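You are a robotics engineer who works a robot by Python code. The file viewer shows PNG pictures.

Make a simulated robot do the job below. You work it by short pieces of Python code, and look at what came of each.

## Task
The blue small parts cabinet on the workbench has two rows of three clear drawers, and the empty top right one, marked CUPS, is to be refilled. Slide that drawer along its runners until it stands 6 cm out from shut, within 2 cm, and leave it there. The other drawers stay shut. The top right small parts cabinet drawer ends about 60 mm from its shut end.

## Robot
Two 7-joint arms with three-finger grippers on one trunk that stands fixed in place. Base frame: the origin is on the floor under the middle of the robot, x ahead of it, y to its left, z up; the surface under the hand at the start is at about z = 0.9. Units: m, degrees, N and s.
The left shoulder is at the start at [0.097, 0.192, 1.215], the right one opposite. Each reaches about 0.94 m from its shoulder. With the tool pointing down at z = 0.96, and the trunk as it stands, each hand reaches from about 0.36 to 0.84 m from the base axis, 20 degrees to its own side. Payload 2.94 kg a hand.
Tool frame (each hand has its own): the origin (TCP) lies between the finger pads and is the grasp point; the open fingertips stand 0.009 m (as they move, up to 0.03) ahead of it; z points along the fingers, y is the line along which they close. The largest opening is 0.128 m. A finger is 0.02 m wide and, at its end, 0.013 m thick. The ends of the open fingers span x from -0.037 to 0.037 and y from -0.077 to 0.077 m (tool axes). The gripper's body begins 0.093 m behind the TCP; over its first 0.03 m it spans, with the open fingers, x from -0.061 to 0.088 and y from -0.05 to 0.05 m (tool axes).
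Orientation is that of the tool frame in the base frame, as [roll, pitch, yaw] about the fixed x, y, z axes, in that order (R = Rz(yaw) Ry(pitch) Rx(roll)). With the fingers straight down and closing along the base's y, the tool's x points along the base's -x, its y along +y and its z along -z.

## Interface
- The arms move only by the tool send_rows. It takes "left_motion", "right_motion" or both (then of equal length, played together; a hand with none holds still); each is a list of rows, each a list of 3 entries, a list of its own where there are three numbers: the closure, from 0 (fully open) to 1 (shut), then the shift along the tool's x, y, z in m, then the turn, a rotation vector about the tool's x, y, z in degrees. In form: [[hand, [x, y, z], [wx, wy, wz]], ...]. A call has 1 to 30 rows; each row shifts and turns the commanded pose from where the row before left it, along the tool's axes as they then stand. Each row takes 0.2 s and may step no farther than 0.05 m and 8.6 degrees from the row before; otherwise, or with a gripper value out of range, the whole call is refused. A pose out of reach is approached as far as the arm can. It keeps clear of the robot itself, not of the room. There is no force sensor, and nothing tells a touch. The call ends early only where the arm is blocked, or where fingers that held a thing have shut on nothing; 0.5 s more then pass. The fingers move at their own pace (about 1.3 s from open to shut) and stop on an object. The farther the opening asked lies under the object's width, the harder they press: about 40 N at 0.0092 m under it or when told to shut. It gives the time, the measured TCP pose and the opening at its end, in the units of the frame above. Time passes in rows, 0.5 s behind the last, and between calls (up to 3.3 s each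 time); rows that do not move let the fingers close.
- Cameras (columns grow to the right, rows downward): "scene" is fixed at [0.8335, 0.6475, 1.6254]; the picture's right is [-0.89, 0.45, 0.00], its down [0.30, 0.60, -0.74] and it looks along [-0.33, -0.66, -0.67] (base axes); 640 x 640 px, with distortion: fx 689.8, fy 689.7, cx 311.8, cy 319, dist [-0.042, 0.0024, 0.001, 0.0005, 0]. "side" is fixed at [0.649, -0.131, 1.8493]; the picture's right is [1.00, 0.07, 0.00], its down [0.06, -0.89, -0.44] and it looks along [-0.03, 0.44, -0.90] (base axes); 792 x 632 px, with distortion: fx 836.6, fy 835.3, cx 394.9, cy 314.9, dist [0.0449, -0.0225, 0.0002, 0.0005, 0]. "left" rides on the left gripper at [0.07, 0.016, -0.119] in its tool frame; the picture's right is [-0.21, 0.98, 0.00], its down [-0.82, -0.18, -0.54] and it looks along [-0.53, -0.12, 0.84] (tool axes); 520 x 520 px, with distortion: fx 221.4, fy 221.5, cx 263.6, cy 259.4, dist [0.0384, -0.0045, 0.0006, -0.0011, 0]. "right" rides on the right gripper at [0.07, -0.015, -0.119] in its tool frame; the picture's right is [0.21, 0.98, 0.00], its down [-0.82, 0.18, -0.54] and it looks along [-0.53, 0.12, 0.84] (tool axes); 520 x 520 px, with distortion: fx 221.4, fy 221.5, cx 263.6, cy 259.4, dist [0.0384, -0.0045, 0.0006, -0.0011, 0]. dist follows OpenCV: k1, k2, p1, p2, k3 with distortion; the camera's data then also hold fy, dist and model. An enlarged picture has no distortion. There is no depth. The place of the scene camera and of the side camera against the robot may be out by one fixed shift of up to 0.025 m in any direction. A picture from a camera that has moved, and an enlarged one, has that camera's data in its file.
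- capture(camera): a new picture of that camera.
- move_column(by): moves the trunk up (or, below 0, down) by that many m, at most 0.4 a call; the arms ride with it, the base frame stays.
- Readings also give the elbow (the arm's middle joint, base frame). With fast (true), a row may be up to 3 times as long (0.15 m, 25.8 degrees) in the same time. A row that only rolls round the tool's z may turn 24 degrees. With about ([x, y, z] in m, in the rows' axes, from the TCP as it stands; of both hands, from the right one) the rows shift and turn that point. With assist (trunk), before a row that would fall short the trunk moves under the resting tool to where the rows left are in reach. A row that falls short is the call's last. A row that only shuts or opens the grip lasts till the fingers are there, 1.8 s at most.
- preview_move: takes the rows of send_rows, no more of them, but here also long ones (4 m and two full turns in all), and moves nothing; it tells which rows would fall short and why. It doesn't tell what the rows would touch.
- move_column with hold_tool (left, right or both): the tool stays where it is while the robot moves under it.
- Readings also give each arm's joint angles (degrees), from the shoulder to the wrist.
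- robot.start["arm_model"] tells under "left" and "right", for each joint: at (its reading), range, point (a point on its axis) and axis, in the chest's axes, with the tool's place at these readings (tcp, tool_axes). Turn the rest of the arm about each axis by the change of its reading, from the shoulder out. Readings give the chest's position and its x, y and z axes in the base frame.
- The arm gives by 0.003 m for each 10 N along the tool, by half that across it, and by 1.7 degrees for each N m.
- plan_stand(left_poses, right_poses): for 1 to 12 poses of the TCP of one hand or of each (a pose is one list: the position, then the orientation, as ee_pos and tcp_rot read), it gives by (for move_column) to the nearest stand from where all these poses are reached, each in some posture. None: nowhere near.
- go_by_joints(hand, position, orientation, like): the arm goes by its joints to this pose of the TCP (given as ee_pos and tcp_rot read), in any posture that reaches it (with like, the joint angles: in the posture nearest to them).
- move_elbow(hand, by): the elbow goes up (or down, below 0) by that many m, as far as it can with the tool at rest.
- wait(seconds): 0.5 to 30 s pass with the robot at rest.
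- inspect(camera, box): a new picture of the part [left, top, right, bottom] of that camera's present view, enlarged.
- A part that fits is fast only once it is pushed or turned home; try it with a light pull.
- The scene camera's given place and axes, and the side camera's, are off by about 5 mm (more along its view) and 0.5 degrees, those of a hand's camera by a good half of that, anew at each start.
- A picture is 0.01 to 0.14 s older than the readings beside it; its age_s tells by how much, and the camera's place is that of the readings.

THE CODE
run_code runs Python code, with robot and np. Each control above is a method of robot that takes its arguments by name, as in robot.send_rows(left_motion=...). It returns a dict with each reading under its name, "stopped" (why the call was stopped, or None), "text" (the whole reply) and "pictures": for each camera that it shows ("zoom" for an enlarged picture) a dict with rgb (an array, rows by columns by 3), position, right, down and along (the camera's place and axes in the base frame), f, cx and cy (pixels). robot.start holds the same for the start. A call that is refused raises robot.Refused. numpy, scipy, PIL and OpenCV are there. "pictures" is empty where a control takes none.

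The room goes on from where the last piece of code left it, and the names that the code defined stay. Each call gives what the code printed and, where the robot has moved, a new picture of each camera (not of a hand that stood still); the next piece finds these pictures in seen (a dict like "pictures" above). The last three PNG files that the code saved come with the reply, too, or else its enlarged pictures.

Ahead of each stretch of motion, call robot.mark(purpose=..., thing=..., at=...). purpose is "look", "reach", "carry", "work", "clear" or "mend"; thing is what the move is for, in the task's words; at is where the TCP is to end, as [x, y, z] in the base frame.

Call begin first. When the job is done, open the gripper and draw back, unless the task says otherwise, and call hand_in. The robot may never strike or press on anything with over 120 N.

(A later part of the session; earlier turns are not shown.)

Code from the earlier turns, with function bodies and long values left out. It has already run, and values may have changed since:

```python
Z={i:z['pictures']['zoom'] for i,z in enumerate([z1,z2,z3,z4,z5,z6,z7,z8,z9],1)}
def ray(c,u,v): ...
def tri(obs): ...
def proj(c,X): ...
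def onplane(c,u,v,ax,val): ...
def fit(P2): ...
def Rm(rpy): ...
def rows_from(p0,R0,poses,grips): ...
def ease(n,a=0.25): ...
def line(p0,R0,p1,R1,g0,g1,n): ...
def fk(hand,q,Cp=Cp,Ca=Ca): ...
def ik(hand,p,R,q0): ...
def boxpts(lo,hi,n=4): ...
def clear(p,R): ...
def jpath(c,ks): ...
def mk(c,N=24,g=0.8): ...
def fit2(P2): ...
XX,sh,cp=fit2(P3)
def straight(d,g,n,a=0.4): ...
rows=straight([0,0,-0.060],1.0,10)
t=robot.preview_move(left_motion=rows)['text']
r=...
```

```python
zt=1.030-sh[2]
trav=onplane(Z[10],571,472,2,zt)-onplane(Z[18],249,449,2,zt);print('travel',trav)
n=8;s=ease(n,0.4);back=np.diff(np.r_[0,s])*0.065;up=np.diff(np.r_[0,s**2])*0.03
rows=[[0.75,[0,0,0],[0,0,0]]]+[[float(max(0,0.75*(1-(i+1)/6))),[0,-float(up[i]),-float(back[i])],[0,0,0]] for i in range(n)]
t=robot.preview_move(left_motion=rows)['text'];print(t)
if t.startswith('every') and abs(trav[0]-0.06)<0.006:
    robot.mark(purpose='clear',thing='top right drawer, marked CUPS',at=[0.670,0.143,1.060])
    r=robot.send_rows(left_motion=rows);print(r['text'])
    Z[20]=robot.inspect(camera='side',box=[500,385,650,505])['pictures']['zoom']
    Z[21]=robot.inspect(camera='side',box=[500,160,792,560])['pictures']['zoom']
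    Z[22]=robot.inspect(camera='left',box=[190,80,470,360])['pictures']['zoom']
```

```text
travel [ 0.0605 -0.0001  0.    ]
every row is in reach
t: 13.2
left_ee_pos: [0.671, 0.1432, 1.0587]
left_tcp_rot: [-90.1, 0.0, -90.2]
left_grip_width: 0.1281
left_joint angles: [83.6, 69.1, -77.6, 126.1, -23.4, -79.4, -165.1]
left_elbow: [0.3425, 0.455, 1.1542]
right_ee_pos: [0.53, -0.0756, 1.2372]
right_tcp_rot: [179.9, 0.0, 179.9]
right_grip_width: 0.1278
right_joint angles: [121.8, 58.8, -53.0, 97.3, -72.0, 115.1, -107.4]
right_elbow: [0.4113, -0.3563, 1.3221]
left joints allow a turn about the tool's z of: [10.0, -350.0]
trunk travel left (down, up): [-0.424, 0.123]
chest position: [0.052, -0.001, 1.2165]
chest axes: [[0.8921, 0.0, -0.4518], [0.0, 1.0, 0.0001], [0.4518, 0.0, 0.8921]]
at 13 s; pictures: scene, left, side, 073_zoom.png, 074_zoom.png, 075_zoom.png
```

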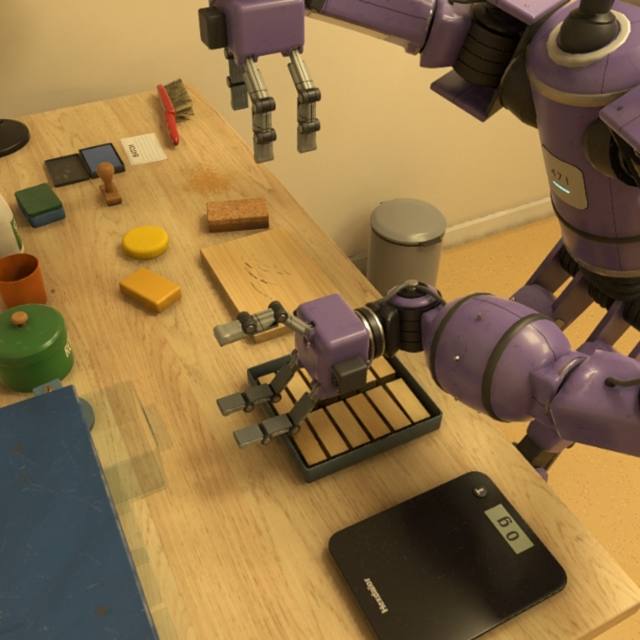

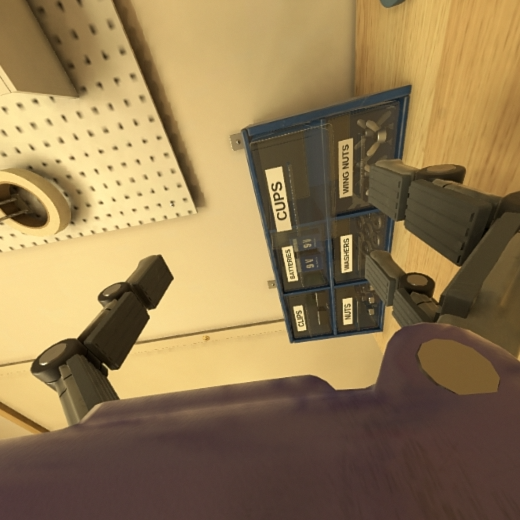

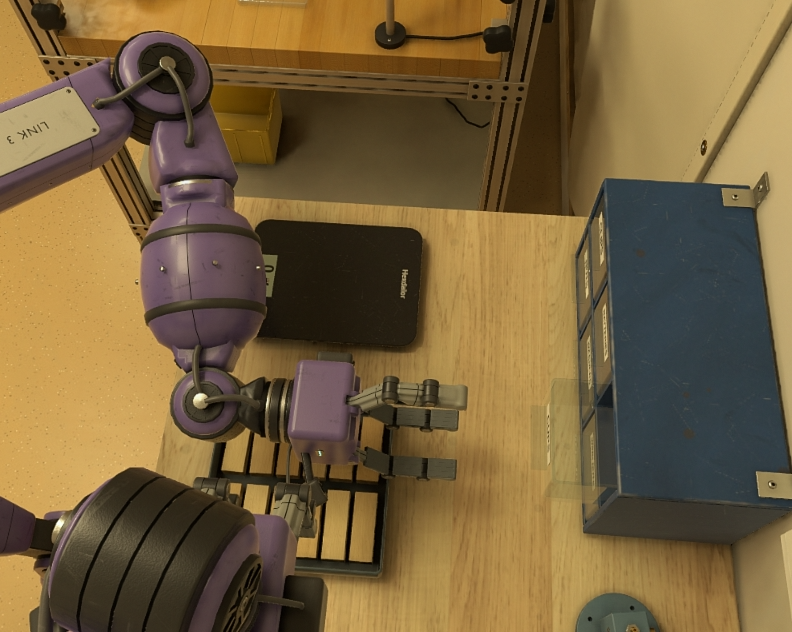

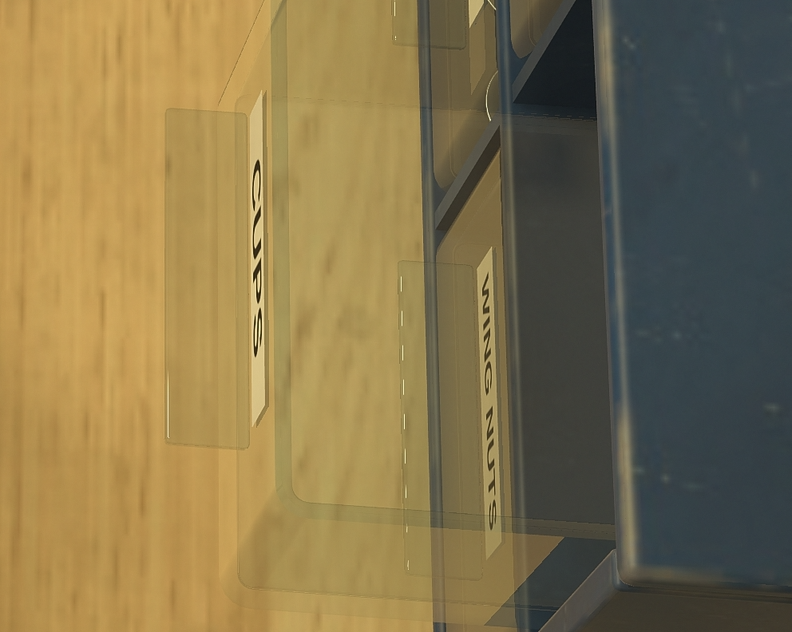

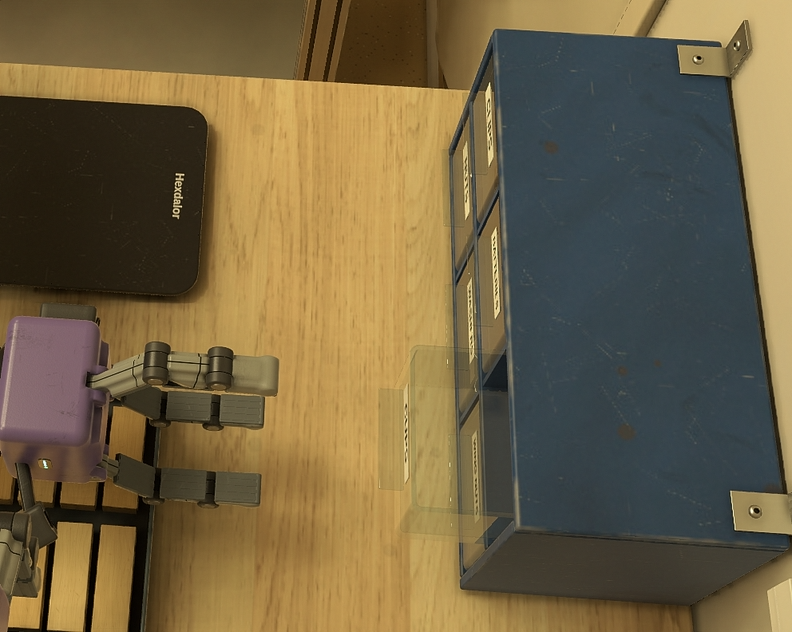

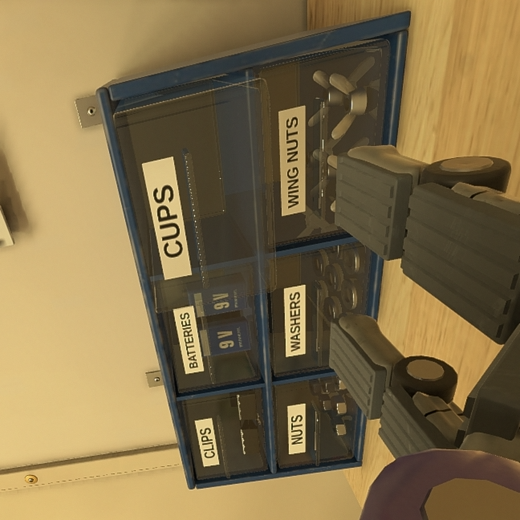

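Request:
hand_in()

```text
Handed in.
```

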